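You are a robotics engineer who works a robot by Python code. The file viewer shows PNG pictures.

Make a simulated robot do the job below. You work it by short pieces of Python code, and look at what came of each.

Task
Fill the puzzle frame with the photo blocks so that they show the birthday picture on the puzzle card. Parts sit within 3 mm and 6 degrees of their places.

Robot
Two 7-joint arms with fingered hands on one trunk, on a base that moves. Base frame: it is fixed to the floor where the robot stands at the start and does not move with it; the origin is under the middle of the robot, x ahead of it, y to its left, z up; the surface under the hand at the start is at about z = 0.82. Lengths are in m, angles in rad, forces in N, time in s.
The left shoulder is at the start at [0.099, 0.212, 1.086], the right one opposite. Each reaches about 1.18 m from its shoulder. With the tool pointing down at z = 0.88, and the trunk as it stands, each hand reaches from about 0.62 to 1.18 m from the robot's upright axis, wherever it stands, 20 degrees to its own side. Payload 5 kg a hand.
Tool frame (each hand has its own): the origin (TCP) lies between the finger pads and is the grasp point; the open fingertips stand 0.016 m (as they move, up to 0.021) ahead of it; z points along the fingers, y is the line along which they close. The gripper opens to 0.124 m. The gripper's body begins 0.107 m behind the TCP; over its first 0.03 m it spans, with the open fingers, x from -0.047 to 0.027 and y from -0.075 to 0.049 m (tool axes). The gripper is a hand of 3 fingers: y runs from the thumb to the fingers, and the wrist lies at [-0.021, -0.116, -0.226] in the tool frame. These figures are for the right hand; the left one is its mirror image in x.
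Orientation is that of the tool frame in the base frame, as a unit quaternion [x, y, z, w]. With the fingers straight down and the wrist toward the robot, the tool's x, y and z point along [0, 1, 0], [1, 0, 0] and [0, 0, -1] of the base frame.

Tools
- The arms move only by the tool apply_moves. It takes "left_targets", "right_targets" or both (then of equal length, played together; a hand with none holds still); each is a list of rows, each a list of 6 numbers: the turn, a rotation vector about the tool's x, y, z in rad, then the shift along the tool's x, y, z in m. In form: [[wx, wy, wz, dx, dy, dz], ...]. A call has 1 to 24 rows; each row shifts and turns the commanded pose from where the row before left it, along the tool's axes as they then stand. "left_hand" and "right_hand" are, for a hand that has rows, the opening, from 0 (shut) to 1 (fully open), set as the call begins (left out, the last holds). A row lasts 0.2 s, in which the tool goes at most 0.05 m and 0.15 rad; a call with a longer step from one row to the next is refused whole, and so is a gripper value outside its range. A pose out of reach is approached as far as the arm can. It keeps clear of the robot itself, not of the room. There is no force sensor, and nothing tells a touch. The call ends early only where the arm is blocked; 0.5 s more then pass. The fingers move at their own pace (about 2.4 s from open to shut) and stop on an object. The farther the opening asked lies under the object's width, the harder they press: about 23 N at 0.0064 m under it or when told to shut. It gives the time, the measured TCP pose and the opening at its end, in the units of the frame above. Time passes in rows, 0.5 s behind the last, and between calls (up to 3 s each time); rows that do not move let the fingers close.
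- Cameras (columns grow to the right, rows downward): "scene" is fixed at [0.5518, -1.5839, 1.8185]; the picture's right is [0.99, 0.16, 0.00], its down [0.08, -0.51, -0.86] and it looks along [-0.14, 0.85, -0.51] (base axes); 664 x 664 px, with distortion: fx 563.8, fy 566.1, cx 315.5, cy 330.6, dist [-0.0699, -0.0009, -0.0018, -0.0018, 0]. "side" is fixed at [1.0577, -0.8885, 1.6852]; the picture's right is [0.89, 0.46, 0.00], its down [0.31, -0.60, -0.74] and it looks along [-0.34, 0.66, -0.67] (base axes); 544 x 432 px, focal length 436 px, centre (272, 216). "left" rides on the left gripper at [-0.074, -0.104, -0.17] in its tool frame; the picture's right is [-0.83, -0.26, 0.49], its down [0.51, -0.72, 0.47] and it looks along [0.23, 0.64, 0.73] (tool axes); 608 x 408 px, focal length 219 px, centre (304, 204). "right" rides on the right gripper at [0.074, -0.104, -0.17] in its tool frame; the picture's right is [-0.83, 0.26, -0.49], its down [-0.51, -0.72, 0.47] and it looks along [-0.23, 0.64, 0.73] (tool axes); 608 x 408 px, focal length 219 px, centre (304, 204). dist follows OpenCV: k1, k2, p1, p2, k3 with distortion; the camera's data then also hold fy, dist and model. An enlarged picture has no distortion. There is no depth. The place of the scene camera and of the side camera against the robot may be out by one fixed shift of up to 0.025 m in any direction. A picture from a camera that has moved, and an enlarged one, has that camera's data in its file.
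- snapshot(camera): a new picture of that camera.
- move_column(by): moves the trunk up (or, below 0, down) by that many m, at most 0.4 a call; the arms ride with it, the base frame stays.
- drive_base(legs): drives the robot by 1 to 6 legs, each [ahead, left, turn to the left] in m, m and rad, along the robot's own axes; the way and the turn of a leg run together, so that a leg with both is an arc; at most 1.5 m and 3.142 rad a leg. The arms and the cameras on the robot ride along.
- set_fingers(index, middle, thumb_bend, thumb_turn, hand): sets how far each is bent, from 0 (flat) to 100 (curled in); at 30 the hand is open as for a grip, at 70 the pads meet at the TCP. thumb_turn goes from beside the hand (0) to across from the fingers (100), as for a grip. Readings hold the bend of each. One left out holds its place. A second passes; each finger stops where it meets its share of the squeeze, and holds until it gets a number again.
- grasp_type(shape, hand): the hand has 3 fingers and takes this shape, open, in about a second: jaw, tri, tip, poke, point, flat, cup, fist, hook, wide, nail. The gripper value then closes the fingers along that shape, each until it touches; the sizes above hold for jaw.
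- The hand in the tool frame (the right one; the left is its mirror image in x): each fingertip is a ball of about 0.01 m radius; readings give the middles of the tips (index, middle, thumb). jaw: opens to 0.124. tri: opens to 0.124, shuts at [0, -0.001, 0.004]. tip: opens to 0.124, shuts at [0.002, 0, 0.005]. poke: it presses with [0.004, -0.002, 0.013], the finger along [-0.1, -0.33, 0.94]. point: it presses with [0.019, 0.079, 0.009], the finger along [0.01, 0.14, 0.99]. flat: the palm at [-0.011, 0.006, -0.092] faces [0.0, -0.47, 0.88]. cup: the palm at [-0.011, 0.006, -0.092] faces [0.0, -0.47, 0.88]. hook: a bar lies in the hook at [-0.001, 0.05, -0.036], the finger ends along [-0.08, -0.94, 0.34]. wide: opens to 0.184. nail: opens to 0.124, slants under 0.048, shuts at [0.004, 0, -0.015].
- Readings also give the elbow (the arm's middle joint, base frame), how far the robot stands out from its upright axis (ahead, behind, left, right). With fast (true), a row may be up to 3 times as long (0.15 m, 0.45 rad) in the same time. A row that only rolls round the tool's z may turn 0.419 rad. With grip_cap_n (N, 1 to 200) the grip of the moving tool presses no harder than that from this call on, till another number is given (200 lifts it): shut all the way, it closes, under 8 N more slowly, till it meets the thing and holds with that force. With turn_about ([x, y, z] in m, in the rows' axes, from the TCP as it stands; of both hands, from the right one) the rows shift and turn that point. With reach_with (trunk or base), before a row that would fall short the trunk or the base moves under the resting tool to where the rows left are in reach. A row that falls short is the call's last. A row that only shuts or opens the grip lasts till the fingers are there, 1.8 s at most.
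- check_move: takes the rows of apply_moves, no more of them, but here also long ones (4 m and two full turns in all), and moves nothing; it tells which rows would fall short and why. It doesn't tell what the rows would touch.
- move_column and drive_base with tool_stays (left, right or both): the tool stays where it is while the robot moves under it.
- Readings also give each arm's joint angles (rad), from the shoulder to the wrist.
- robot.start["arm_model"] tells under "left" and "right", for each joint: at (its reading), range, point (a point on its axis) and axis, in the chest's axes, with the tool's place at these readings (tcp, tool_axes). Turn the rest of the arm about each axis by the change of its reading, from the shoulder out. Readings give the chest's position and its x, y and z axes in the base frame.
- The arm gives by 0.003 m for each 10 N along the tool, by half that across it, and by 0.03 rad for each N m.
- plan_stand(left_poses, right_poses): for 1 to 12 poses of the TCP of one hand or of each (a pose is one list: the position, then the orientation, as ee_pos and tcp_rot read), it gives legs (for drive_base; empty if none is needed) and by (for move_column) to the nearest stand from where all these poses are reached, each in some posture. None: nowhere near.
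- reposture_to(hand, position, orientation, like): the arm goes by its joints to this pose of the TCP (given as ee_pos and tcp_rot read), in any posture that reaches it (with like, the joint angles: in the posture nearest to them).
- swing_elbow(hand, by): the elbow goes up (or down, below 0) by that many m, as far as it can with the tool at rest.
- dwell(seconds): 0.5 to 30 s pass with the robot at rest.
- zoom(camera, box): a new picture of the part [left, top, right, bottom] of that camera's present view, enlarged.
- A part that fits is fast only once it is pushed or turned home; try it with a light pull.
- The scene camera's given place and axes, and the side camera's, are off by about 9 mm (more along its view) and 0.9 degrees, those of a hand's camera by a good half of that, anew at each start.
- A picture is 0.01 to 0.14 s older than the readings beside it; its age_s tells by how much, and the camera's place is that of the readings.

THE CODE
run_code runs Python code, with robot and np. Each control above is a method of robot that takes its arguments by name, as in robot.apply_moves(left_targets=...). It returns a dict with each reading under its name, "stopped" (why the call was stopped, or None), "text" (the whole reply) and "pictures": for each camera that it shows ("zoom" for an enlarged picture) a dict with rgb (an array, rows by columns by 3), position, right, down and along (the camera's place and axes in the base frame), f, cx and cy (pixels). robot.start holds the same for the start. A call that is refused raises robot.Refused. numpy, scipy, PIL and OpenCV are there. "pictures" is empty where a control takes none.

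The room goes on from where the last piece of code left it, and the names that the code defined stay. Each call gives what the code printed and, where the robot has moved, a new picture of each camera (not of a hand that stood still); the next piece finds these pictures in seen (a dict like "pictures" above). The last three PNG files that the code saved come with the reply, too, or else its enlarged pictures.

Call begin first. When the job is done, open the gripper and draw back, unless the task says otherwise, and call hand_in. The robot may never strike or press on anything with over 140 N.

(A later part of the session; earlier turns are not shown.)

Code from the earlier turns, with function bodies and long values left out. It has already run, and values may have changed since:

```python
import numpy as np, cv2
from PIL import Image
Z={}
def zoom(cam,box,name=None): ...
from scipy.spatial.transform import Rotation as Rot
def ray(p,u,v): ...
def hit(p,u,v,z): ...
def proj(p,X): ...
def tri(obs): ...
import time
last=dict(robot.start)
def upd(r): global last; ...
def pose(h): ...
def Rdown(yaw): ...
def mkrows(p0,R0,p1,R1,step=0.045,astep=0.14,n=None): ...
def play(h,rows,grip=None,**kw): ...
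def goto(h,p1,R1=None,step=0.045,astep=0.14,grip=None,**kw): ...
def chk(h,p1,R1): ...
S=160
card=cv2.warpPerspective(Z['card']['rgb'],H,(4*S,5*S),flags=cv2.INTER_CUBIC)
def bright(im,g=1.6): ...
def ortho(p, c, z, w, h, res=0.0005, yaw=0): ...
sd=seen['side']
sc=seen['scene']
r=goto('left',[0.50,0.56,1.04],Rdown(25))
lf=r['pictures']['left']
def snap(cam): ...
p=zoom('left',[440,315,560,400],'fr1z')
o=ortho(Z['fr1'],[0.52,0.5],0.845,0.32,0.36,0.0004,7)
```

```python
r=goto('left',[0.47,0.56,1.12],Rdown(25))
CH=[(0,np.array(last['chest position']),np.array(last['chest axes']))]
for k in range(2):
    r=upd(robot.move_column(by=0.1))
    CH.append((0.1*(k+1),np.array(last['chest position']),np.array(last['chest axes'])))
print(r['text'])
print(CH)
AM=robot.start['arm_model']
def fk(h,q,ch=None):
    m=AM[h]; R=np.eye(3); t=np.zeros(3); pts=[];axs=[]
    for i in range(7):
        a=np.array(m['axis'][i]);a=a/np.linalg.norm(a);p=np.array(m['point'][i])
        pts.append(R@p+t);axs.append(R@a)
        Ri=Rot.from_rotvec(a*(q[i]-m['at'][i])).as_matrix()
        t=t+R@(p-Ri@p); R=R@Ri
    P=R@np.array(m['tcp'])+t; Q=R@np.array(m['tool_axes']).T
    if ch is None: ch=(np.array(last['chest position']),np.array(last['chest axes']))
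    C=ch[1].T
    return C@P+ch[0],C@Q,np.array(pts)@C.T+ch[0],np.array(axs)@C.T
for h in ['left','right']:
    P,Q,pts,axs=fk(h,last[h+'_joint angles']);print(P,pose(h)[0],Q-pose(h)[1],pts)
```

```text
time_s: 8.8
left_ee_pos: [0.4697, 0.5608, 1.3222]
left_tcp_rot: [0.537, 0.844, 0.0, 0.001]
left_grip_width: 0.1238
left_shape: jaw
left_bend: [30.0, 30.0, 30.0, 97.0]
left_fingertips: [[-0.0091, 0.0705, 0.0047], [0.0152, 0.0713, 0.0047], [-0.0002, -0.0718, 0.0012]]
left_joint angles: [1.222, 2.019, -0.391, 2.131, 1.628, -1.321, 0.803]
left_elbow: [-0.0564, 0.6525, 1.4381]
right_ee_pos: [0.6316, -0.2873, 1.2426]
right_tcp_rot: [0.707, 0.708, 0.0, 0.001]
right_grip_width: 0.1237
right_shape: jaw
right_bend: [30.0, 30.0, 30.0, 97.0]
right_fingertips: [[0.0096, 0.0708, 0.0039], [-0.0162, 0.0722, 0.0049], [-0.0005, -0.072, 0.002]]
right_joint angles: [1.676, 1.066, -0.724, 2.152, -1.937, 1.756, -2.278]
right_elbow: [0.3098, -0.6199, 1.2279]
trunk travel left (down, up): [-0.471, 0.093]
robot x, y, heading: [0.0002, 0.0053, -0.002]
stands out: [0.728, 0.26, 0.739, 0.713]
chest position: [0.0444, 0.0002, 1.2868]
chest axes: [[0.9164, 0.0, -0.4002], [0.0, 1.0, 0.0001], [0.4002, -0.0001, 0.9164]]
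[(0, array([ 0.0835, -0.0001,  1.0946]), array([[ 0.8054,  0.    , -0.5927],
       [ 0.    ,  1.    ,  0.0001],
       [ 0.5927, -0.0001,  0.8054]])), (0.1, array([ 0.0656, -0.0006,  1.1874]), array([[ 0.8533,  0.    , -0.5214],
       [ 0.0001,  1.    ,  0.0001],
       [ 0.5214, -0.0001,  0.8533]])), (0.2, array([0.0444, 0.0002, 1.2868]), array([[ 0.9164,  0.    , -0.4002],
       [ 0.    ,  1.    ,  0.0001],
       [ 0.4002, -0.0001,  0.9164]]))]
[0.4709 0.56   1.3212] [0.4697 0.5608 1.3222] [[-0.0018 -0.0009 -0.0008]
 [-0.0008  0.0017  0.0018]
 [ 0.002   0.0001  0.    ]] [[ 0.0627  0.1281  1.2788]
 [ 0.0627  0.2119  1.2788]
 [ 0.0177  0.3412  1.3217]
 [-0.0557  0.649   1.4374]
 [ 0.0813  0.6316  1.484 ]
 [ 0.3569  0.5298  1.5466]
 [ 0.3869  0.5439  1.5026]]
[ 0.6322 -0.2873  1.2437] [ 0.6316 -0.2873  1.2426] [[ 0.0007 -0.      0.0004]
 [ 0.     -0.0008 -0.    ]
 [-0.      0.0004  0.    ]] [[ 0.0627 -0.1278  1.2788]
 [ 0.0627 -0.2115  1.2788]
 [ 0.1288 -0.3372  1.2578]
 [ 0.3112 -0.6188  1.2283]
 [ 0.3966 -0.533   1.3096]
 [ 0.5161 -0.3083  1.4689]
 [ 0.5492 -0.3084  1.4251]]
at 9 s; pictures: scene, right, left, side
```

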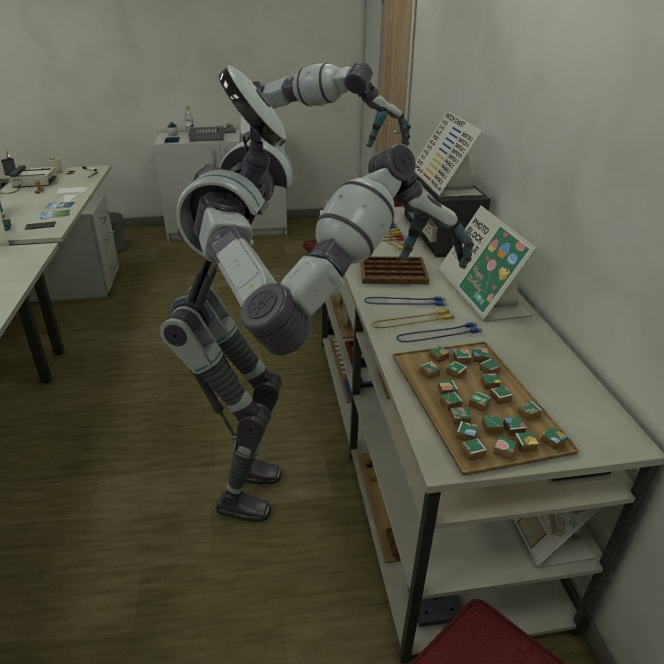

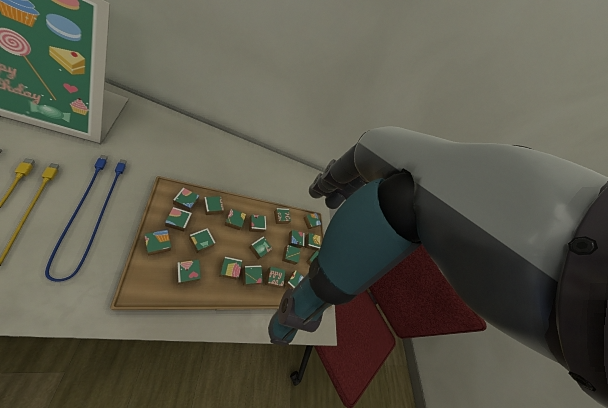

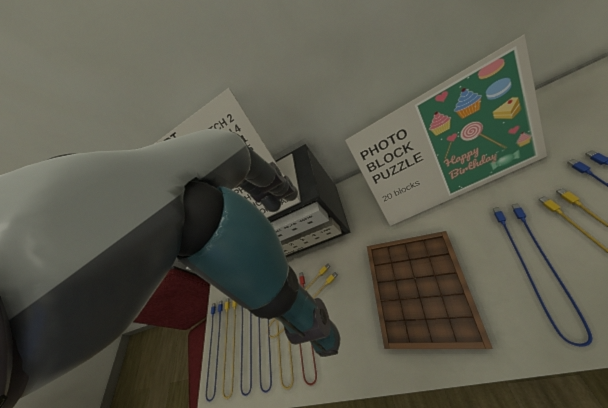

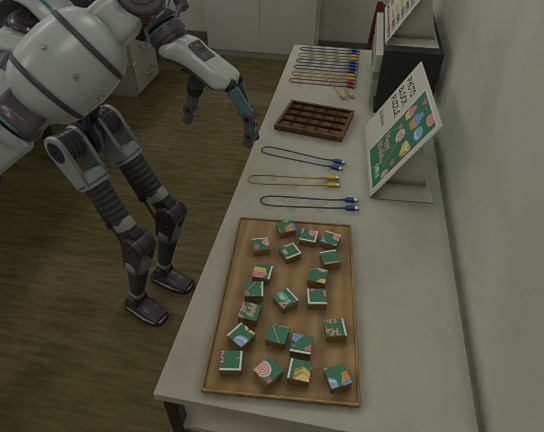

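```python
def skew(a): return np.array([[0,-a[2],a[1]],[a[2],0,-a[0]],[-a[1],a[0],0]])
KM={}
for h in AM:
    m=AM[h];A=np.array(m['axis']);A/=np.linalg.norm(A,axis=1)[:,None]
    KM[h]=dict(A=A,P=np.array(m['point']),K=np.array([skew(a) for a in A]),at=np.array(m['at']),lo=np.array(m['range'])[:,0],hi=np.array(m['range'])[:,1],tcp=np.array(m['tcp']),T=np.array(m['tool_axes']).T)
def fkb(h,q):
    m=KM[h];N=len(q);R=np.tile(np.eye(3),(N,1,1));t=np.zeros((N,3));pts=[];axs=[]
    for i in range(7):
        pts.append(R@m['P'][i]+t);axs.append(R@m['A'][i])
        d=(q[:,i]-m['at'][i])[:,None,None];K=m['K'][i]
        Ri=np.eye(3)+np.sin(d)*K+(1-np.cos(d))*(K@K)
        t=t+np.einsum('nij,nj->ni',R,m['P'][i]-Ri@m['P'][i]);R=R@Ri
    return R@m['tcp']+t,R@m['T'],np.stack(pts,1),np.stack(axs,1)
def ikb(h,Pt,Rt,q0,margin=0.1,it=60):
    m=KM[h];q=q0.copy();lo=m['lo']+margin;hi=m['hi']-margin
    for k in range(it):
        P,R,pts,axs=fkb(h,q)
        e=np.concatenate([Pt-P,0.3*Rot.from_matrix(Rt@R.transpose(0,2,1)).as_rotvec()],1)
        J=np.concatenate([np.cross(axs,P[:,None]-pts),0.3*axs],2).transpose(0,2,1)
        for rep in range(2):
            dq=np.einsum('nji,nj->ni',J,np.linalg.solve(J@J.transpose(0,2,1)+1e-3*np.eye(6),e[...,None])[...,0])
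            blk=((q<=lo+1e-6)&(dq<0))|((q>=hi-1e-6)&(dq>0))
            J=J*(~blk)[:,None,:]
        dq*=np.minimum(1,0.4/(np.abs(dq).max(1,keepdims=True)+1e-9))
        q=np.clip(q+dq,lo,hi)
    return q,np.linalg.norm(e,axis=1),pts
def chest_at(k,bx,by,hd):
    Rz=Rot.from_euler('z',hd,degrees=True).as_matrix()
    return Rz@CH[k][1]+[bx,by,0],Rz@CH[k][2].T
yaws=np.arange(-173,187+1,30)
def scan(h,k,bx,by,hd,pts_):
    c,C=chest_at(k,bx,by,hd)
    seeds=[[1.5,1,-0.7,1.6,-1.9,1.2,-2.2],[1.5,1,-0.7,1.6,1.2,-1.2,0.9],[1.5,.5,-1,1.2,0,1.0,0],[1.5,.5,-1,1.2,1.2,-1.0,-1],[1.5,.5,-1,1.2,-1.9,1.0,2]]
    T=[(p,y,s) for p in pts_ for y in yaws for s in seeds]
    Pt=np.array([C.T@(np.array(t[0])-c) for t in T]);Rt=np.array([C.T@Rdown(t[1]) for t in T])
    q,e,pts=ikb(h,Pt,Rt,np.array([t[2] for t in T],float))
    el=(pts[:,3]@C.T+c)[:,2]
    ok=(e<2e-3)&(el>0.98)
    ok=ok.reshape(len(pts_),len(yaws),-1); q=q.reshape(len(pts_),len(yaws),-1,7)
    out=[]
    for i in range(len(pts_)):
        out.append(''.join({(0,0):'.',(1,0):'p',(0,1):'n',(1,1):'B'}[(int((ok[i,j]&(q[i,j,:,5]>0)).any()),int((ok[i,j]&(q[i,j,:,5]<0)).any()))] for j in range(len(yaws))))
    return out
PT=[[0.42,0.56,0.87],[0.61,0.58,0.87],[0.44,0.41,0.87],[0.62,-0.13,0.85],[0.8,-0.05,0.85],[0.77,-0.52,0.85],[0.98,-0.45,0.85]]
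print(yaws)
for k in [0,1,2]:
  for (bx,by,hd) in [(0,0,22),(-0.03,0.15,22),(0.05,0.1,22),(0.05,0.0,40),(0.0,0.15,40)]:
    print(k,bx,by,hd,scan('right',k,bx,by,hd,PT))
```

```text
[-173 -143 -113  -83  -53  -23    7   37   67   97  127  157  187]
0 0 0 22 ['B.....B..nppB', '.....BB.npBB.', 'pBBBBBB..nppp', 'BBBp....BBBBB', 'BBpBB..nnppBB', '.BBBBBBBBBB..', '.BBBBBnBB....']
0 -0.03 0.15 22 ['pBBBBBB..nppp', 'BBpBBB..npppB', 'pBBBpBB..nppp', 'B..BB.BBBBBBB', 'BpBBBBBnBBBBB', 'BBBBBBBBBB..B', '..BBBBBB.....']
0 0.05 0.1 22 ['pBB..BBB.nppp', 'BB.pBBB.nnppB', 'pBBBpBBB.nppp', 'B.......BBBBB', 'BBpBBBBBBBBBB', 'BBBBBBBBBBBBB', '.BBBBBBBB....']
0 0.05 0.0 40 ['pBBBBBBB.n.pp', 'BBBpBBB..nppB', 'ppBBpBBB.nnpp', 'BB.......BBBB', 'B....BBBBBBBB', 'pBBBBBBBBBBBp', 'pBBBBBBBBBB.p']
0 0.0 0.15 40 ['pBBBpBBB.nnpp', 'BBBpBBB..nppB', 'ppBBpp....npp', 'BBp....nBBBBB', 'BpBBBBBBBBBBB', 'pBBBBBBBBB.pp', '..BBBBBB.....']
1 0 0 22 ['B.....BBBBnBB', '.....BBBBBB..', 'BBBBpBB..BBpB', 'BBBpB..BnBBBB', 'BBpBBBBBBBBBB', 'pBBBBBBBBBBBp', '..BBBBnBB....']
1 -0.03 0.15 22 ['BBBBpBB..BppB', 'BBpBBBBBBnBBB', 'pBBBpBB.nBppp', 'BBpBBBBBBBBBB', 'BpBBBBBnBBBBB', 'BBBBBBBBBB..B', '...BBBB......']
1 0.05 0.1 22 ['BBB..BB..nBBB', 'BB..BBBBBBBBB', 'pBBBpBB..nBpp', 'BBpp....BBBBB', 'BBpBBBBBBBBBB', 'BBBBBBBBBBBBB', '.BBBBBnBB....']
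1 0.05 0.0 40 ['BBBBpBB..npBB', 'BBBpBBBBBnBBB', 'pBBBpBBB.nnpp', 'BBB......BBBB', 'BBpBBBBBBBBBB', 'pBBBBBBBBBBBp', 'pBBBBBBBBB..p']
1 0.0 0.15 40 ['pBBBpBB..nnpp', 'BBBpBBBBBnBBB', 'pBBBpp....npp', 'BBpB...BBBBBB', 'Bp.BBBBBBBBBB', 'pBBBBBBBBB.pp', '..BBBBBB.....']
2 0 0 22 ['......BBBBBB.', '......BBBBB..', 'BBBBpBBBBBBBB', 'BBBpBBBBBBBBB', 'BBpBBBBBBBBBB', 'pBBBBBBBBBBBp', '..BBBBBB.....']
2 -0.03 0.15 22 ['BBBppBBBBBBBB', 'B..BBBBBBBBBB', 'BBBBpBBBBBBBB', 'BBpBBBBBBBBBB', 'BpBBBBBBBBBBB', 'BBBBBBBBB...B', '...BBBB......']
2 0.05 0.1 22 ['BBB..BBBBBBBB', 'B...BBBBBBBBB', 'BBBBpBBpBBBBB', 'BBpBB..BBBBBB', 'BBpBBBBBBBBBB', 'pBBBBBBBBBBBp', '..BBBBBB.....']
2 0.05 0.0 40 ['BBBBpBBBBBBBB', 'B..BBBBBBBBBB', 'BBBBpBBBBBBBB', 'BBBp....BBBBB', 'BBpBBBBBBBBBB', 'pBBBBBBBBBBBp', '.BBBBBBBBB...']
2 0.0 0.15 40 ['BBBBpBBBBBBBB', 'BBBpBBBBBBBBB', 'BBBBpBB.BBBBB', 'BBpBBBBBBBBBB', 'BppBBBBBBBBBB', 'pBBBBBBBB...p', '..BBBBB......']
at 9 s; pictures: none, as the robot has not moved
```

```python
for (bx,by,hd) in [(0.04,0.03,30),(0.05,0.0,33),(0.03,0.05,30)]:
    print(bx,by,hd,scan('right',2,bx,by,hd,PT))
r=upd(robot.drive_base(legs=[[0.04,0.025,0],[0,0,float(np.radians(30))]]))
print(r['text'])
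```

```text
0.04 0.03 30 ['BBB.pBBBBBBBB', 'B...BBBBBBBBB', 'BBBBpBBBBBBBB', 'BBBpB..BBBBBB', 'BBpBBBBBBBBBB', 'pBBBBBBBBBBBp', '.BBBBBBBB....']
0.05 0.0 33 ['BBB.pBBBBBBBB', '....BBBBBBBB.', 'BBBBpBBBBBBBB', 'BBBp....BBBBB', 'BBpBBBBBBBBBB', 'ppBBBBBBBBBBp', '.BBBBBBBBB...']
0.03 0.05 30 ['BBBBpBBBBBBBB', 'B...BBBBBBBBB', 'BBBBpBBBBBBBB', 'BBBpB..BBBBBB', 'BBpBBBBBBBBBB', 'pBBBBBBBBBBBp', '..BBBBnBB....']
time_s: 11.7
left_ee_pos: [0.1729, 0.7433, 1.3241]
left_tcp_rot: [0.304, 0.953, 0.003, 0.0]
left_grip_width: 0.1238
left_shape: jaw
left_bend: [30.0, 30.0, 30.0, 97.0]
left_fingertips: [[-0.0091, 0.0705, 0.0047], [0.0152, 0.0713, 0.0047], [-0.0002, -0.0718, 0.0012]]
left_joint angles: [1.222, 2.019, -0.387, 2.131, 1.627, -1.323, 0.803]
left_elbow: [-0.329, 0.5625, 1.4376]
right_ee_pos: [0.7299, 0.0857, 1.2449]
right_tcp_rot: [0.503, 0.864, 0.001, 0.002]
right_grip_width: 0.1238
right_shape: jaw
right_bend: [30.0, 30.0, 30.0, 97.0]
right_fingertips: [[0.0096, 0.0708, 0.0039], [-0.0162, 0.0722, 0.0049], [-0.0005, -0.072, 0.002]]
right_joint angles: [1.679, 1.063, -0.724, 2.15, -1.936, 1.759, -2.278]
right_elbow: [0.6101, -0.3599, 1.231]
trunk travel left (down, up): [-0.47, 0.094]
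robot x, y, heading: [0.0359, 0.0253, 0.517]
stands out: [0.727, 0.26, 0.739, 0.712]
chest position: [0.0761, 0.0473, 1.2867]
chest axes: [[0.7988, 0.45, -0.3993], [-0.4909, 0.8712, -0.0002], [0.3478, 0.1961, 0.9168]]
at 12 s; pictures: scene, right, left, side
```

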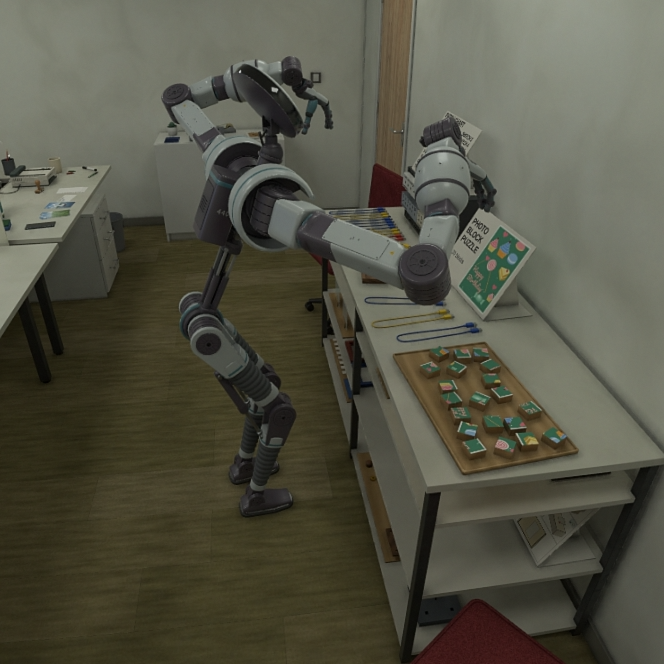

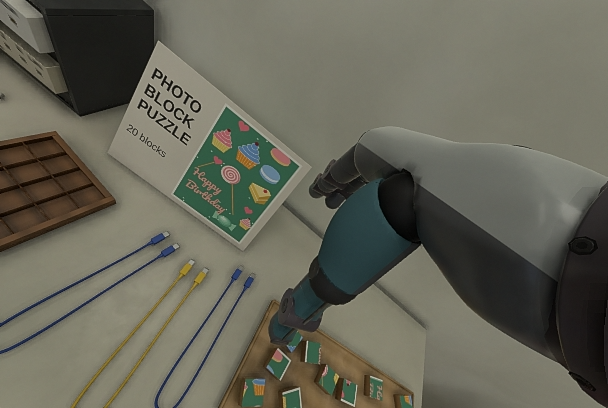

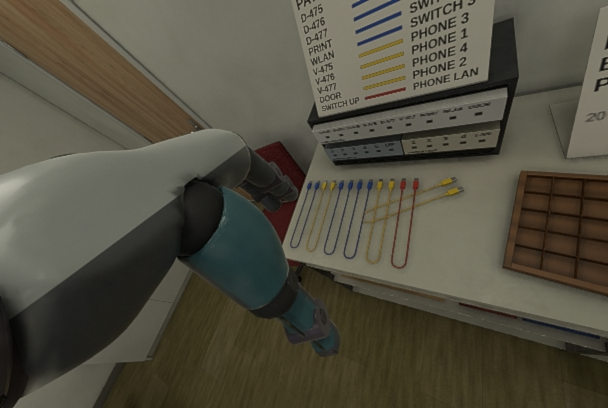

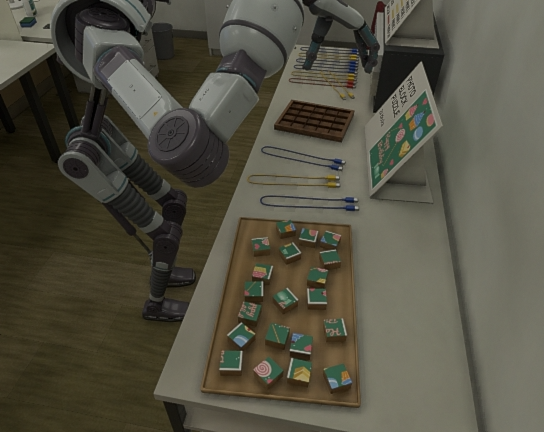

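```python
def fine(h,p1,R1,tol=0.0006,atol=0.003,n=3,**kw):
    p1=np.array(p1,float)
    for i in range(n):
        p0,R0=pose(h)
        e=np.linalg.norm(p1-p0);a=np.linalg.norm(Rot.from_matrix(R0.T@R1).as_rotvec())
        if e<tol and a<atol: break
        r=play(h,mkrows(p0,R0,p1,R1)+[[0]*6],**kw)
        if r.get('stopped'): break
    p0,R0=pose(h)
    return p1-p0,Rot.from_matrix(R1@R0.T).as_rotvec()
r=goto('right',[0.70,-0.15,1.15],Rdown(15))
r=goto('right',[0.80,-0.38,1.0],Rdown(15))
print(pose('right')[0],last['chest position'])
for i in range(3):
    upd(robot.dwell(seconds=0.5));print(pose('right')[0],last['right_tcp_rot'],last['chest position'])
print(fine('right',[0.80,-0.38,1.0],Rdown(15)))
print(last['text'])
p=zoom('right',[100,200,280,400],'z1')
print({a:(b if a!='rgb' else b.shape) for a,b in p.items()})
print(repr(p['position']),p['position'].tolist(),p['along'].tolist())
```

```text
[ 0.7965 -0.3821  1.0028] [0.0763, 0.0464, 1.2861]
[ 0.7967 -0.3824  1.0025] [0.608, 0.794, -0.001, 0.003] [0.0769, 0.046, 1.2864]
[ 0.7967 -0.3824  1.0026] [0.608, 0.794, -0.001, 0.003] [0.0769, 0.046, 1.2864]
[ 0.7966 -0.3823  1.0027] [0.608, 0.794, -0.001, 0.003] [0.0768, 0.0461, 1.2864]
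(array([-0.0021,  0.    ,  0.0002]), array([-0.0056, -0.0007, -0.0036]))
time_s: 18.7
left_ee_pos: [0.1734, 0.7427, 1.3228]
left_tcp_rot: [0.304, 0.953, 0.003, 0.0]
left_grip_width: 0.1238
left_shape: jaw
left_bend: [30.0, 30.0, 30.0, 97.0]
left_fingertips: [[-0.0091, 0.0705, 0.0047], [0.0152, 0.0713, 0.0047], [-0.0002, -0.0718, 0.0012]]
left_joint angles: [1.222, 2.019, -0.387, 2.131, 1.628, -1.323, 0.803]
left_elbow: [-0.3292, 0.5607, 1.4366]
right_ee_pos: [0.8021, -0.38, 0.9998]
right_tcp_rot: [0.607, 0.794, 0.002, -0.002]
right_grip_width: 0.1238
right_shape: jaw
right_bend: [30.0, 30.0, 30.0, 97.0]
right_fingertips: [[0.0096, 0.0708, 0.0039], [-0.0162, 0.0722, 0.0049], [-0.0005, -0.072, 0.002]]
right_joint angles: [1.33, 1.99, -1.283, 1.925, -1.655, 0.56, -2.794]
right_elbow: [0.3103, -0.5813, 1.3859]
right joints allow a turn about the tool's z of: [2.094, 0.0]
trunk travel left (down, up): [-0.47, 0.094]
robot x, y, heading: [0.036, 0.0252, 0.517]
stands out: [0.557, 0.26, 0.739, 0.801]
chest position: [0.0768, 0.0461, 1.2864]
chest axes: [[0.7985, 0.45, -0.4], [-0.4909, 0.8712, 0.0], [0.3485, 0.1963, 0.9165]]
{'position': array([ 0.6823, -0.336 ,  1.1705]), 'right': array([ 0.4691, -0.7357,  0.4887]), 'down': array([-0.5638, -0.6753, -0.4755]), 'along': array([ 0.6798, -0.0525, -0.7315]), 'f': 447.6, 'cx': 536.6, 'cy': 8.2, 'age_s': 0.107, 'rgb': (408, 608, 3)}
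array([ 0.6823, -0.336 ,  1.1705]) [0.6823, -0.336, 1.1705] [0.6798, -0.0525, -0.7315]
at 19 s; pictures: scene, right, side, z1.png
```

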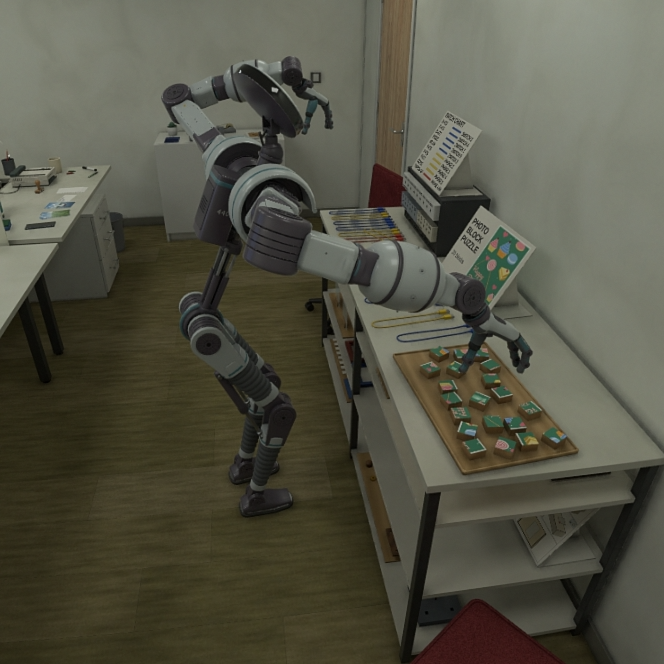

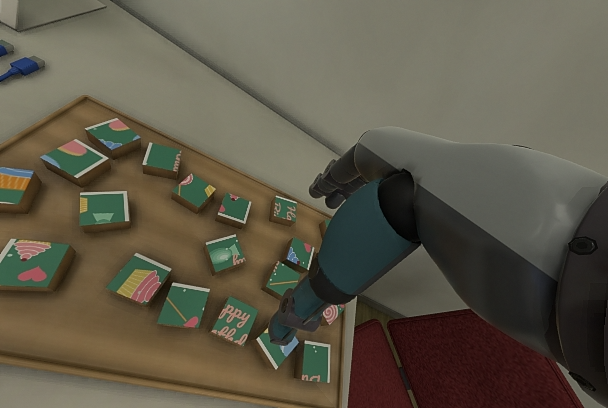

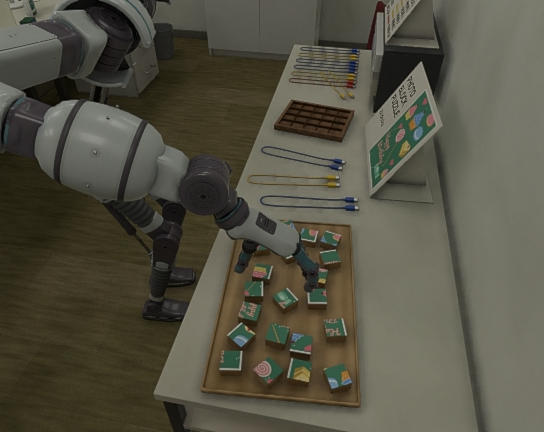

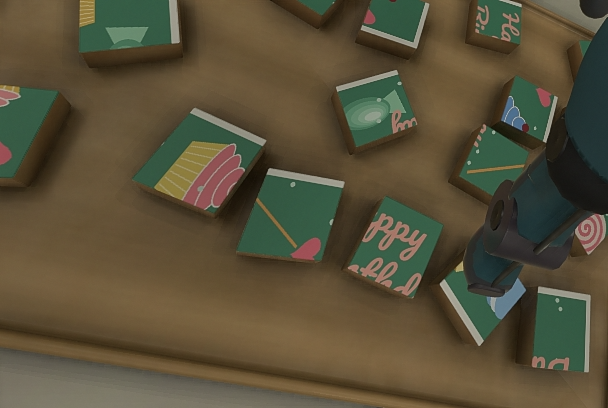

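```python
def step(h,d,rv=(0,0,0),nz=1,n=1,**kw):
    p0,R0=pose(h)
    row=[float(x)/n for x in list(R0.T@np.array(rv,float))+list(R0.T@np.array(d,float))]
    return play(h,[row]*n+[[0]*6]*nz,**kw)
p00=pose('right')[0];tot=np.zeros(3)
for d in [(0,0,0),(0,0,0),(-1,0,0),(-1,0,0),(-1,0,0),(-1,0,0),(1,0,0),(1,0,0),(1,0,0),(1,0,0),(0,1,0),(0,1,0),(0,1,0),(0,-1,0),(0,-1,0),(0,-1,0),(0,0,-5),(0,0,-5),(0,0,5),(0,0,5),(20,0,0),(-20,0,0),(0,20,0),(0,-20,0),(0,0,0)]:
    step('right',np.array(d)/1000);tot+=d
    print(d,tot,np.round((pose('right')[0]-p00)*1000,1),last['right_tcp_rot'],last['right_joint angles'],last['chest position'],last['time_s'])
```

```text
(0, 0, 0) [0. 0. 0.] [-0.1 -0.1 -0.1] [0.607, 0.794, 0.002, -0.001] [1.33, 1.99, -1.285, 1.925, -1.655, 0.56, -2.794] [0.0768, 0.0462, 1.2864] 19.2
(0, 0, 0) [0. 0. 0.] [-0.1 -0.1  0. ] [0.607, 0.794, 0.002, -0.001] [1.33, 1.99, -1.285, 1.925, -1.655, 0.56, -2.794] [0.0768, 0.0462, 1.2864] 19.7
(-1, 0, 0) [-1.  0.  0.] [-1.2 -0.1 -0.5] [0.607, 0.794, 0.002, -0.001] [1.33, 1.991, -1.285, 1.927, -1.655, 0.56, -2.794] [0.0767, 0.0462, 1.2864] 20.2
(-1, 0, 0) [-2.  0.  0.] [-1.2 -0.2 -0.6] [0.607, 0.794, 0.002, -0.002] [1.33, 1.991, -1.285, 1.927, -1.655, 0.56, -2.794] [0.0768, 0.0461, 1.2864] 20.7
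(-1, 0, 0) [-3.  0.  0.] [-3.3  0.5  0.2] [0.607, 0.794, 0.002, -0.001] [1.33, 1.995, -1.286, 1.93, -1.655, 0.557, -2.793] [0.0767, 0.0462, 1.2864] 21.3
(-1, 0, 0) [-4.  0.  0.] [-4.7  1.5  0.2] [0.607, 0.794, 0.002, -0.001] [1.328, 1.997, -1.286, 1.936, -1.66, 0.557, -2.787] [0.0767, 0.0462, 1.2864] 21.8
(1, 0, 0) [-3.  0.  0.] [-3.3  1.  -0.8] [0.607, 0.794, 0.002, -0.002] [1.328, 1.995, -1.285, 1.932, -1.656, 0.557, -2.791] [0.0767, 0.0461, 1.2864] 22.7
(1, 0, 0) [-2.  0.  0.] [-2.   0.2  0.3] [0.607, 0.794, 0.002, -0.003] [1.328, 1.993, -1.285, 1.929, -1.653, 0.559, -2.796] [0.0769, 0.0462, 1.2864] 23.1
(1, 0, 0) [-1.  0.  0.] [-1.1  1.9  0. ] [0.607, 0.794, 0.001, -0.002] [1.326, 1.988, -1.281, 1.925, -1.655, 0.56, -2.793] [0.077, 0.0462, 1.2864] 23.7
(1, 0, 0) [0. 0. 0.] [-1.4  2.   0.1] [0.607, 0.794, 0.002, -0.001] [1.326, 1.988, -1.281, 1.925, -1.655, 0.56, -2.793] [0.0767, 0.0461, 1.2864] 24.1
(0, 1, 0) [0. 1. 0.] [ 0.1  3.8 -1. ] [0.607, 0.794, 0.001, -0.002] [1.325, 1.986, -1.278, 1.925, -1.66, 0.562, -2.787] [0.0767, 0.0462, 1.2864] 24.7
(0, 1, 0) [0. 2. 0.] [-0.7  4.3 -1.1] [0.607, 0.794, 0.002, -0.001] [1.325, 1.984, -1.278, 1.927, -1.663, 0.564, -2.782] [0.0767, 0.0462, 1.2864] 25.2
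(0, 1, 0) [0. 3. 0.] [-0.3  4.7  0.8] [0.607, 0.794, 0.002, -0.001] [1.346, 1.984, -1.29, 1.932, -1.672, 0.572, -2.779] [0.0765, 0.0461, 1.2867] 25.9
(0, -1, 0) [0. 2. 0.] [0.9 3.8 0. ] [0.607, 0.794, 0.001, -0.002] [1.346, 1.984, -1.292, 1.929, -1.669, 0.571, -2.784] [0.0767, 0.0462, 1.2867] 26.3
(0, -1, 0) [0. 1. 0.] [0.9 3.1 0.3] [0.607, 0.794, 0.002, -0.003] [1.346, 1.983, -1.29, 1.925, -1.663, 0.571, -2.789] [0.0767, 0.0462, 1.2867] 26.8
(0, -1, 0) [0. 0. 0.] [-1.7  1.3  1.4] [0.607, 0.794, 0.002, -0.002] [1.346, 1.986, -1.29, 1.925, -1.658, 0.571, -2.794] [0.0765, 0.0462, 1.2867] 27.3
(0, 0, -5) [ 0.  0. -5.] [-1.7  1.2 -4.5] [0.607, 0.794, 0.002, -0.002] [1.34, 1.984, -1.299, 1.927, -1.667, 0.559, -2.787] [0.0768, 0.0461, 1.2867] 27.8
(0, 0, -5) [  0.   0. -10.] [-1.7  0.  -9.3] [0.607, 0.794, 0.002, -0.003] [1.337, 1.981, -1.307, 1.923, -1.672, 0.55, -2.786] [0.0768, 0.0461, 1.2867] 28.3
(0, 0, 5) [ 0.  0. -5.] [-1.2  1.5 -5.6] [0.607, 0.794, 0.002, -0.001] [1.337, 1.984, -1.299, 1.925, -1.669, 0.555, -2.786] [0.0766, 0.0462, 1.2867] 28.8
(0, 0, 5) [0. 0. 0.] [-0.7  0.6  0.1] [0.607, 0.794, 0.002, -0.002] [1.339, 1.988, -1.29, 1.925, -1.656, 0.564, -2.796] [0.0765, 0.0461, 1.2867] 29.4
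(20, 0, 0) [20.  0.  0.] [20.3 -0.2 -0.1] [0.607, 0.794, 0.002, -0.001] [1.332, 1.948, -1.265, 1.873, -1.637, 0.585, -2.822] [0.0758, 0.0469, 1.2863] 30.3
(-20, 0, 0) [0. 0. 0.] [ 1.1  1.7 -1.7] [0.607, 0.794, 0.002, -0.003] [1.325, 1.984, -1.283, 1.923, -1.658, 0.559, -2.791] [0.0773, 0.0472, 1.2863] 31.3
(0, 20, 0) [ 0. 20.  0.] [-0.8 20.8 -1.3] [0.607, 0.794, 0.002, -0.001] [1.337, 1.967, -1.276, 1.953, -1.728, 0.586, -2.712] [0.0756, 0.0455, 1.2874] 32.2
(0, -20, 0) [0. 0. 0.] [ 1.   1.8 -0.6] [0.607, 0.794, 0.002, -0.002] [1.333, 1.984, -1.29, 1.923, -1.66, 0.562, -2.793] [0.0767, 0.0474, 1.2887] 33.0
(0, 0, 0) [0. 0. 0.] [ 0.5  1.6 -0.4] [0.607, 0.794, 0.002, -0.002] [1.333, 1.984, -1.29, 1.923, -1.662, 0.564, -2.791] [0.0762, 0.0471, 1.2887] 33.4
at 33 s; pictures: scene, side
```

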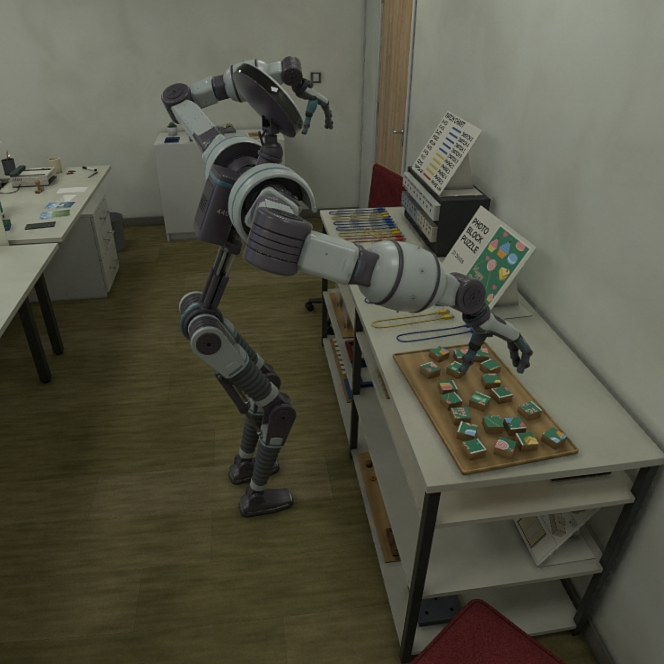

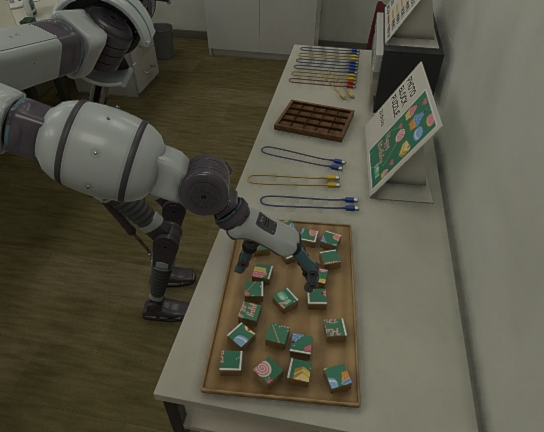

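```python
CMD={}
def setcmd(h): CMD[h]=pose(h)
def go(h,p1,R1=None,step=0.045,astep=0.14,grip=None,nz=1,**kw):
    # move relative to the measured pose, in one call
    p0,R0=pose(h)
    if R1 is None: R1=R0
    return play(h,mkrows(p0,R0,np.array(p1,float),R1,step,astep)+[[0]*6]*nz,grip,**kw)
def zz(cam,box):
    r=robot.zoom(camera=cam,box=[float(b) for b in box]);p=r['pictures']['zoom']
    p['tcp']=np.array(last[cam+'_ee_pos']) if cam in('left','right') else None
    p['rot']=last.get(cam+'_tcp_rot')
    return p
CAL=[]
def calview():
    upd(robot.dwell(seconds=0.5))
    CAL.append([zz('right',[0,204,304,408]),zz('right',[0,50,304,254]),zz('right',[230,204,534,408])])
calview()
p=zz('right',[120,245,230,335]);Image.fromarray(bright(p['rgb'])).save('z.png')
def at_cam(c,yaw,z):
    R=Rdown(yaw);o=R@np.array([0.074,-0.104,-0.17]);return np.array([c[0]-o[0],c[1]-o[1],z]),R
for c,yaw,z in [((0.66,-0.2),5,0.96),((0.75,-0.25),-20,1.05),((0.76,-0.42),-20,0.95),((0.8,-0.33),-60,0.95),((0.74,-0.13),-80,0.98),((0.86,-0.25),-110,1.02),((0.86,-0.38),-140,0.95),((0.76,-0.2),-140,0.97)]:
    P,R=at_cam(c,yaw,z)
    t=chk('right',P,R)
    if not t.startswith('every'): print(c,yaw,t);continue
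    go('right',P,R);calview()
    print(c,yaw,np.round((pose('right')[0]-P)*1000,1),last['right_joint angles'],last['right_elbow'])
```

```text
(0.66, -0.2) 5 [ 1.5 -1.1 -3.3] [1.354, 1.868, -1.302, 2.155, -2.227, 0.787, -2.046] [0.357, -0.5783, 1.3486]
(0.75, -0.25) -20 [-4.1  1.4  3. ] [1.433, 1.894, -1.166, 2.033, -2.089, 1.107, -1.906] [0.342, -0.5802, 1.3526]
(0.76, -0.42) -20 [-2.2 -3.6  3.1] [1.368, 1.951, -1.426, 1.737, -2.023, 0.663, -2.11] [0.3207, -0.5849, 1.3703]
(0.8, -0.33) -60 [ 3.1  0.7 -1.1] [1.384, 1.852, -1.342, 1.946, -2.217, 1.326, -1.255] [0.3593, -0.5748, 1.3397]
(0.74, -0.13) -80 [-4.2  2.9  0.1] [1.443, 1.581, -1.223, 2.283, -2.023, 1.979, -0.572] [0.4587, -0.5288, 1.2729]
(0.86, -0.25) -110 [ 4.6  5.7 -2.3] [2.822, 1.494, -2.581, 1.902, -1.784, 2.03, -0.365] [0.4796, -0.5172, 1.3132]
(0.86, -0.38) -140 right hand would fall short: row 1, 2, 3, 4, 5, 6, 7, 8, 9, 10, 11, 12 (row 1: joint 3, 6 at its end (1 is at the shoulder); short by 0.008 m and 0.035 rad; another posture of the arm reaches the last pose; with reach_with the robot looks for a place from which the rows are in reach)
right fingertips at the last pose, as now bent (base frame): [[0.685, -0.444, 0.947], [0.668, -0.425, 0.946], [0.788, -0.345, 0.949]]
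(0.76, -0.2) -140 right hand would fall short: row 1, 2, 3, 4, 5, 6, 7, 8, 9, 10, 11, 12 (row 1: joint 3, 6 at its end (1 is at the shoulder); short by 0.014 m and 0.035 rad; another posture of the arm reaches the last pose; with reach_with the robot looks for a place from which the rows are in reach)
right fingertips at the last pose, as now bent (base frame): [[0.585, -0.264, 0.967], [0.568, -0.245, 0.966], [0.688, -0.165, 0.969]]
at 48 s; pictures: scene, right, side, z.png
```

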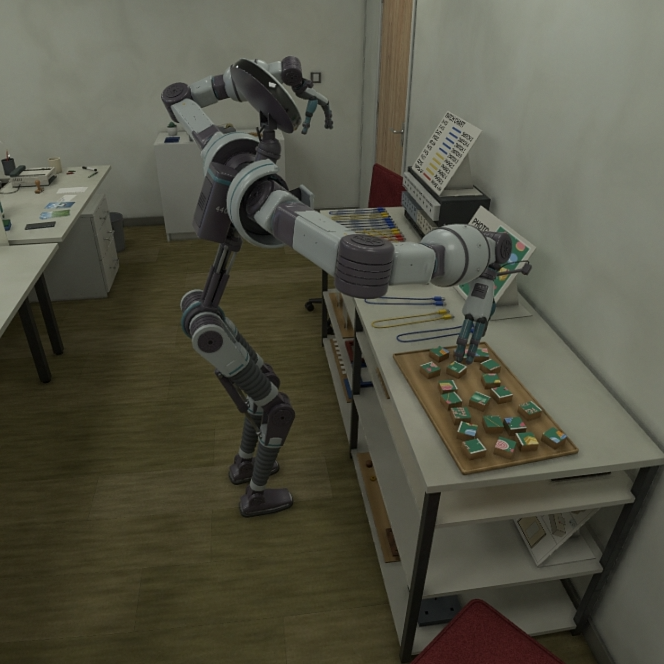

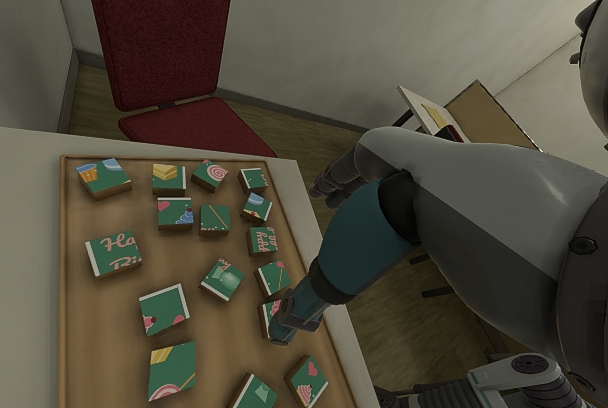

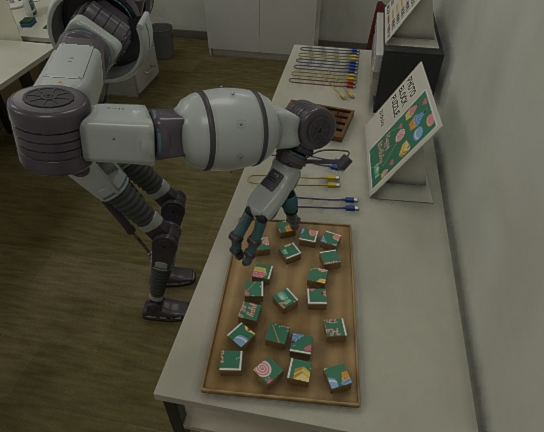

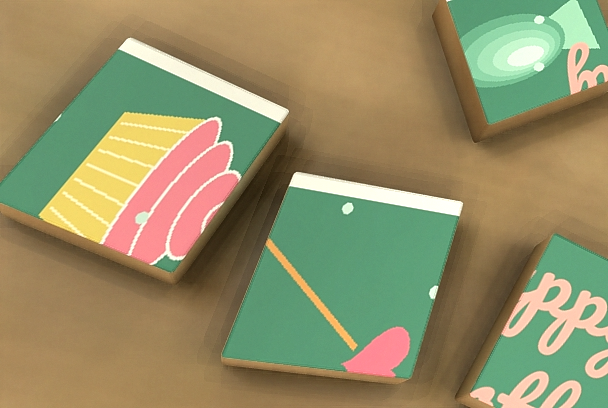

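```python
from scipy.optimize import least_squares
from scipy import ndimage as ndi
init={(0,2):(200,157),(4,1):(337,160),(2,2):(463,222),(0,0):(594,224),(3,0):(758,140),(1,2):(988,135),(0,3):(187,276),(0,1):(853,286),(2,3):(975,288),(1,1):(128,405),(4,3):(310,370),(4,2):(620,373),(3,2):(813,393),(2,1):(988,415),(3,3):(278,528),(1,0):(465,498),(2,0):(578,527),(3,1):(706,528),(1,3):(835,550),(4,0):(960,575)}
def tile(rc,n):
    r,c=rc;return cv2.resize(card[r*S:(r+1)*S,c*S:(c+1)*S],(n,n),interpolation=cv2.INTER_AREA)
def o2w(c,yaw,res,W,Hh,u,v):
    a=np.radians(yaw); up=np.array([np.cos(a),np.sin(a)]); rt=np.array([np.sin(a),-np.cos(a)])
    return np.array(c[:2])+(u-W/2)*res*rt+(Hh/2-v)*res*up
def match(p,rc,c,z,yawlist,rad=0.012,s=0.044,res=0.001,T=None):
    n=int(round(s/res));t=tile(rc,n) if T is None else cv2.resize(T,(n,n),interpolation=cv2.INTER_AREA);best=(-2,)
    for y in yawlist:
        w=(n+2*int(rad/res))*res
        o=ortho(p,c,z,w,w,res,y)
        m=cv2.matchTemplate(o,t,cv2.TM_CCOEFF_NORMED);_,v,_,(i,j)=cv2.minMaxLoc(m)
        if v>best[0]: best=(v,o2w(c,y,res,o.shape[1],o.shape[0],i+(n-1)/2,j+(n-1)/2),y)
    return best
B={}
for rc,(u,v) in init.items():
    c=o2w([0.79,-0.285],22,0.0005,1120,720,u,v)
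    b=match(Z['tray'],rc,c,0.85,range(-180,180,3),rad=0.005)
    B[rc]=np.array([b[1][0],b[1][1],b[2]],float);print(rc,round(b[0],2),B[rc])
full=[]
ims=[bright(ortho(v[0],[0.79,-0.285],0.85,0.56,0.36,0.001,22)) for v in CAL[:6]]
Image.fromarray(np.vstack([np.hstack(ims[i:i+2]) for i in (0,2,4)])).save('o.png')
```

```text
(0, 2) 0.94 [ 0.8161 -0.0786 93.    ]
(4, 1) 0.9 [  0.8417  -0.1442 -51.    ]
(2, 2) 0.93 [ 0.8362 -0.2136  9.    ]
(0, 0) 0.95 [   0.8583   -0.2742 -153.    ]
(3, 0) 0.93 [  0.9289  -0.3363 -57.    ]
(1, 2) 0.96 [  0.9759  -0.4406 -45.    ]
(0, 3) 0.95 [ 0.7593 -0.0948 12.    ]
(0, 1) 0.95 [  0.8795  -0.4063 -72.    ]
(2, 3) 0.95 [  0.9017  -0.4643 -75.    ]
(1, 1) 0.92 [ 0.6882 -0.0924 45.    ]
(4, 3) 0.92 [  0.7376  -0.1697 144.    ]
(4, 2) 0.95 [   0.7936   -0.315  -117.    ]
(3, 2) 0.87 [  0.8217  -0.4091 -78.    ]
(2, 1) 0.97 [   0.8437   -0.4949 -111.    ]
(3, 3) 0.94 [   0.6572   -0.1854 -144.    ]
(1, 0) 0.96 [  0.7076  -0.2665 -75.    ]
(2, 0) 0.95 [  0.7157  -0.3253 -63.    ]
(3, 1) 0.92 [ 0.7403 -0.3855 12.    ]
(1, 3) 0.95 [   0.7528   -0.4484 -105.    ]
(4, 0) 0.94 [   0.7646   -0.5105 -153.    ]
at 48 s; pictures: o.png
```

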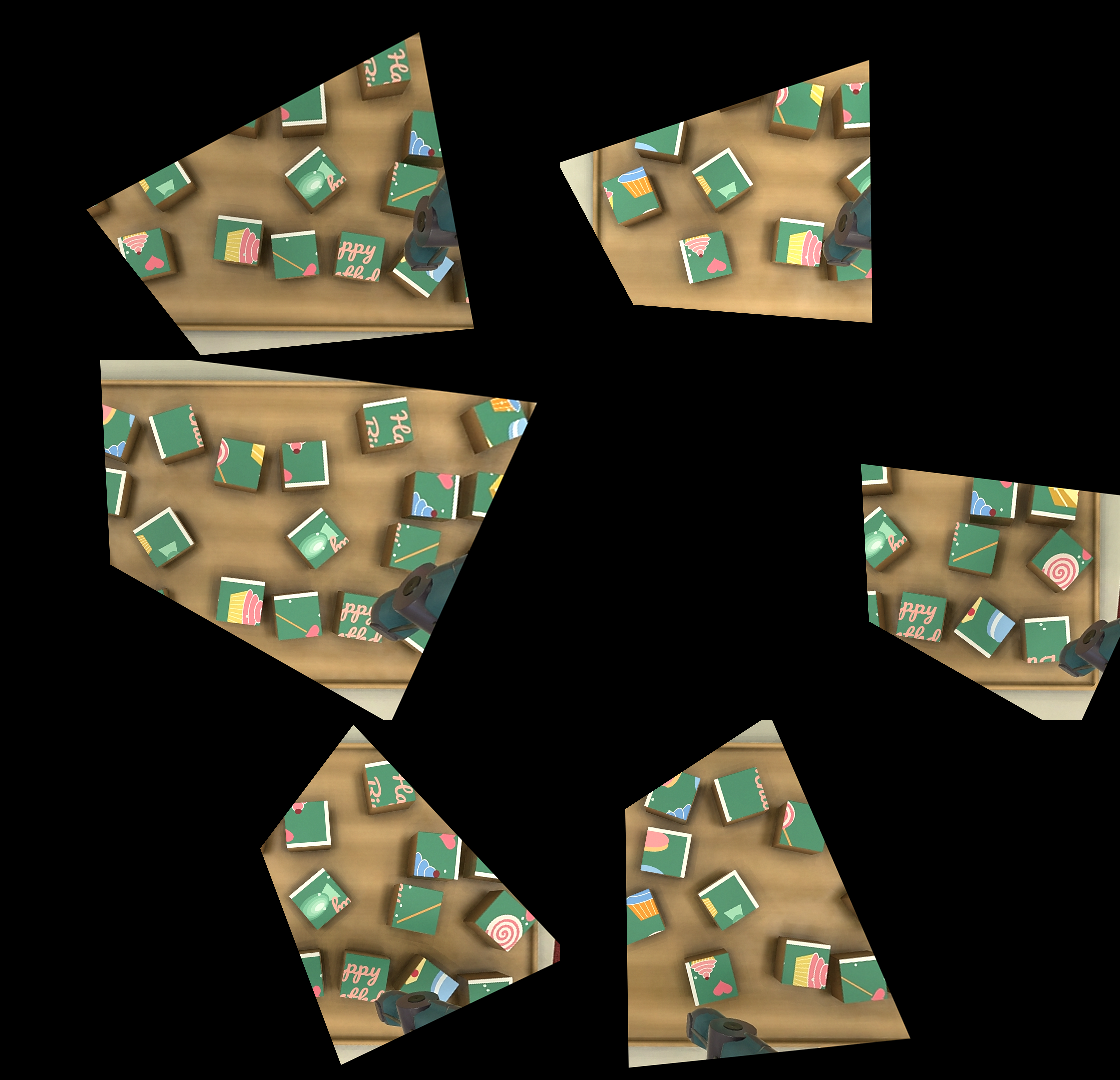

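```python
MOUNT={'right':np.zeros(6),'left':np.zeros(6)}
def corr(p,m):
    # m: rotvec (camera axes), shift (camera axes)
    A=np.stack([p['right'],p['down'],p['along']],1);U,_,Vt=np.linalg.svd(A);A=U@Vt
    A2=A@Rot.from_rotvec(m[:3]).as_matrix()
    q=dict(p);q['position']=p['position']+A@m[3:6];q['right'],q['down'],q['along']=A2.T
    return q
def Rz(yaw): return Rot.from_euler('z',yaw,degrees=True).as_matrix()
def nonbrown(c):
    b=np.array([1,0.76,0.45]);b/=np.linalg.norm(b)
    return np.linalg.norm(c-(c@b)[...,None]*b,axis=-1)
def samp(p,X):
    sh=X.shape[:-1];uv=proj(p,X.reshape(-1,3)).astype(np.float32)
    h,w=p['rgb'].shape[:2]
    uv=uv-PIX0
    ok=(uv[:,0]>1)&(uv[:,0]<w-2)&(uv[:,1]>1)&(uv[:,1]<h-2)&((X.reshape(-1,3)-p['position'])@p['along']>0.02)
    im=p['rgb'].astype(np.float32)
    c=np.stack([ndi.map_coordinates(im[...,k],[uv[:,1],uv[:,0]],order=1,mode='nearest') for k in range(3)],-1)
    return c.reshape(sh+(3,)),ok.reshape(sh)
PIX0=0.5
def sq_edges(p,c,R,s,rng=0.002,n=14,minc=22):
    # returns pixel of edge points, side index, for square centre c, axes R (x=up,y=left)
    out=[];ts=np.arange(-rng-0.0008,rng+0.00081,0.0001);al=np.linspace(-s/2+0.003,s/2-0.003,n)
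    for k in range(4):
        nv=R@np.array([np.cos(k*np.pi/2),np.sin(k*np.pi/2),0]);tv=np.cross(R[:,2],nv)
        X=c+nv*(s/2)+al[:,None,None]*tv+ts[None,:,None]*nv
        col=0;ok=True
        for dd in(-0.0005,0,0.0005):
            c_,o_=samp(p,X+dd*tv);col=col+c_/3;ok=ok&o_
        f=nonbrown(col)
        for i in range(n):
            if not ok[i].all(): continue
            g=f[i,:-12]-f[i,12:];g=np.where(f[i,12:]<14,g,-99)
            j=np.argmax(g)
            if g[j]<minc: continue
            seg=f[i,j:j+13];half=(seg[0]+seg[-1])/2
            m=np.where((seg[:-1]>=half)&(seg[1:]<half))[0]
            if len(m)==0: continue
            m=m[-1];t=ts[j+m]+0.0001*(seg[m]-half)/(seg[m]-seg[m+1])
            out.append((k,*proj(p,c+nv*(s/2+t)+al[i]*tv)[0]))
    return np.array(out).reshape(-1,3)
def rays(p,uv):
    x=(uv[:,0]-p['cx'])/p['f'];y=(uv[:,1]-p['cy'])/p['f']
    return x[:,None]*p['right']+y[:,None]*p['down']+p['along']
def sq_res(p,E,c,R,s):
    d=rays(p,E[:,1:3]);t=((c-p['position'])@R[:,2])/(d@R[:,2]);X=(p['position']+t[:,None]*d-c)@R
    k=E[:,0]*np.pi/2
    return X[:,0]*np.cos(k)+X[:,1]*np.sin(k)-s/2
OB=[]
for vi,v in enumerate(CAL):
    for p in v:
        for rc,b in B.items():
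            uv=proj(p,[b[0],b[1],0.85])[0]
            if not(40<uv[0]<568 and 40<uv[1]<368): continue
            if np.linalg.norm(p['position']-[b[0],b[1],0.85])>0.45: continue
            m=match(p,rc,b[:2],0.85,b[2]+np.arange(-6,7,1.5),rad=0.015,s=0.045)
            if m[0]<0.8: continue
            c=np.array([*m[1],0.85]);x=np.array([c[0],c[1],m[2],0.045])
            for rng in(0.0025,0.0012):
                E=sq_edges(p,np.array([x[0],x[1],0.85]),Rz(x[2]),x[3],rng)
                if len(E)<25: break
                x=least_squares(lambda x:sq_res(p,E,np.array([x[0],x[1],0.85]),Rz(x[2]),x[3])*1000,x,loss='cauchy',f_scale=0.3,x_scale=[1e-3,1e-3,1,1e-3]).x
            if len(E)>=25: OB.append((vi,p,rc,E,x))
print(len(OB),[sum(o[0]==i for o in OB) for i in range(len(CAL))],len(set(o[2] for o in OB)))
keys=sorted(B);NV=len(CAL)
def unpack(x): return x[:6],x[6],x[7],x[8:8+60].reshape(20,3),x[68:].reshape(NV,6)
def f(x):
    m,z,s,bb,dv=unpack(x);r=[]
    for vi,p,rc,E,_ in OB:
        b=bb[keys.index(rc)];q=corr(p,m+dv[vi])
        r.append(sq_res(q,E,np.array([b[0],b[1],z]),Rz(b[2]),s)/0.0003)
    r=np.concatenate(r);r=np.sign(r)*np.sqrt(np.log1p(r**2/4)*4)
    return np.concatenate([r,(dv/[.002,.002,.002,.0007,.0007,.0007]).ravel(),m/[.01,.01,.01,.005,.005,.005],((bb-np.array([B[k] for k in keys]))/[.05,.05,20]).ravel()])
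b0=np.array([np.mean([o[4][:3] for o in OB if o[2]==k],0) if any(o[2]==k for o in OB) else B[k] for k in keys])
x0=np.concatenate([np.zeros(6),[0.85,0.045],b0.ravel(),np.zeros(NV*6)])
t0=time.time();sol=least_squares(f,x0,x_scale='jac',max_nfev=25);print(time.time()-t0)
m,z,s,bb,dv=unpack(sol.x);sd_=np.sqrt(np.diag(np.linalg.inv(sol.jac.T@sol.jac)))
print(m,z,s,sd_[:8]);print(dv*1000);print(np.std(sol.fun[:-200]))
```

```text
84 [13, 13, 11, 8, 11, 13, 15] 20
61.47823119163513
[ 0.0031 -0.0024 -0.0036  0.0013  0.0038 -0.0019] 0.8562132350964835 0.043416898326366624 [0.0016 0.0015 0.0022 0.0025 0.0024 0.0037 0.0051 0.0001]
[[ 0.6443 -0.3164 -0.3491 -0.2699  0.1492 -0.6903]
 [ 1.0585  0.433   1.2591  0.6973 -0.617   0.4565]
 [ 0.0326  1.0718  0.8999 -0.4438  0.7308  0.2963]
 [-0.7842 -3.0673 -0.0228 -0.2109 -0.6751 -0.1075]
 [-2.1246  0.8566 -0.4544  0.7328  0.4214 -0.4257]
 [ 0.4773  1.915  -0.9903  0.0548 -0.1126  0.5852]
 [ 0.8188 -0.9849 -0.4849 -0.5379  0.1737 -0.1509]]
0.39965103698770676
at 48 s; pictures: none, as the robot has not moved
```

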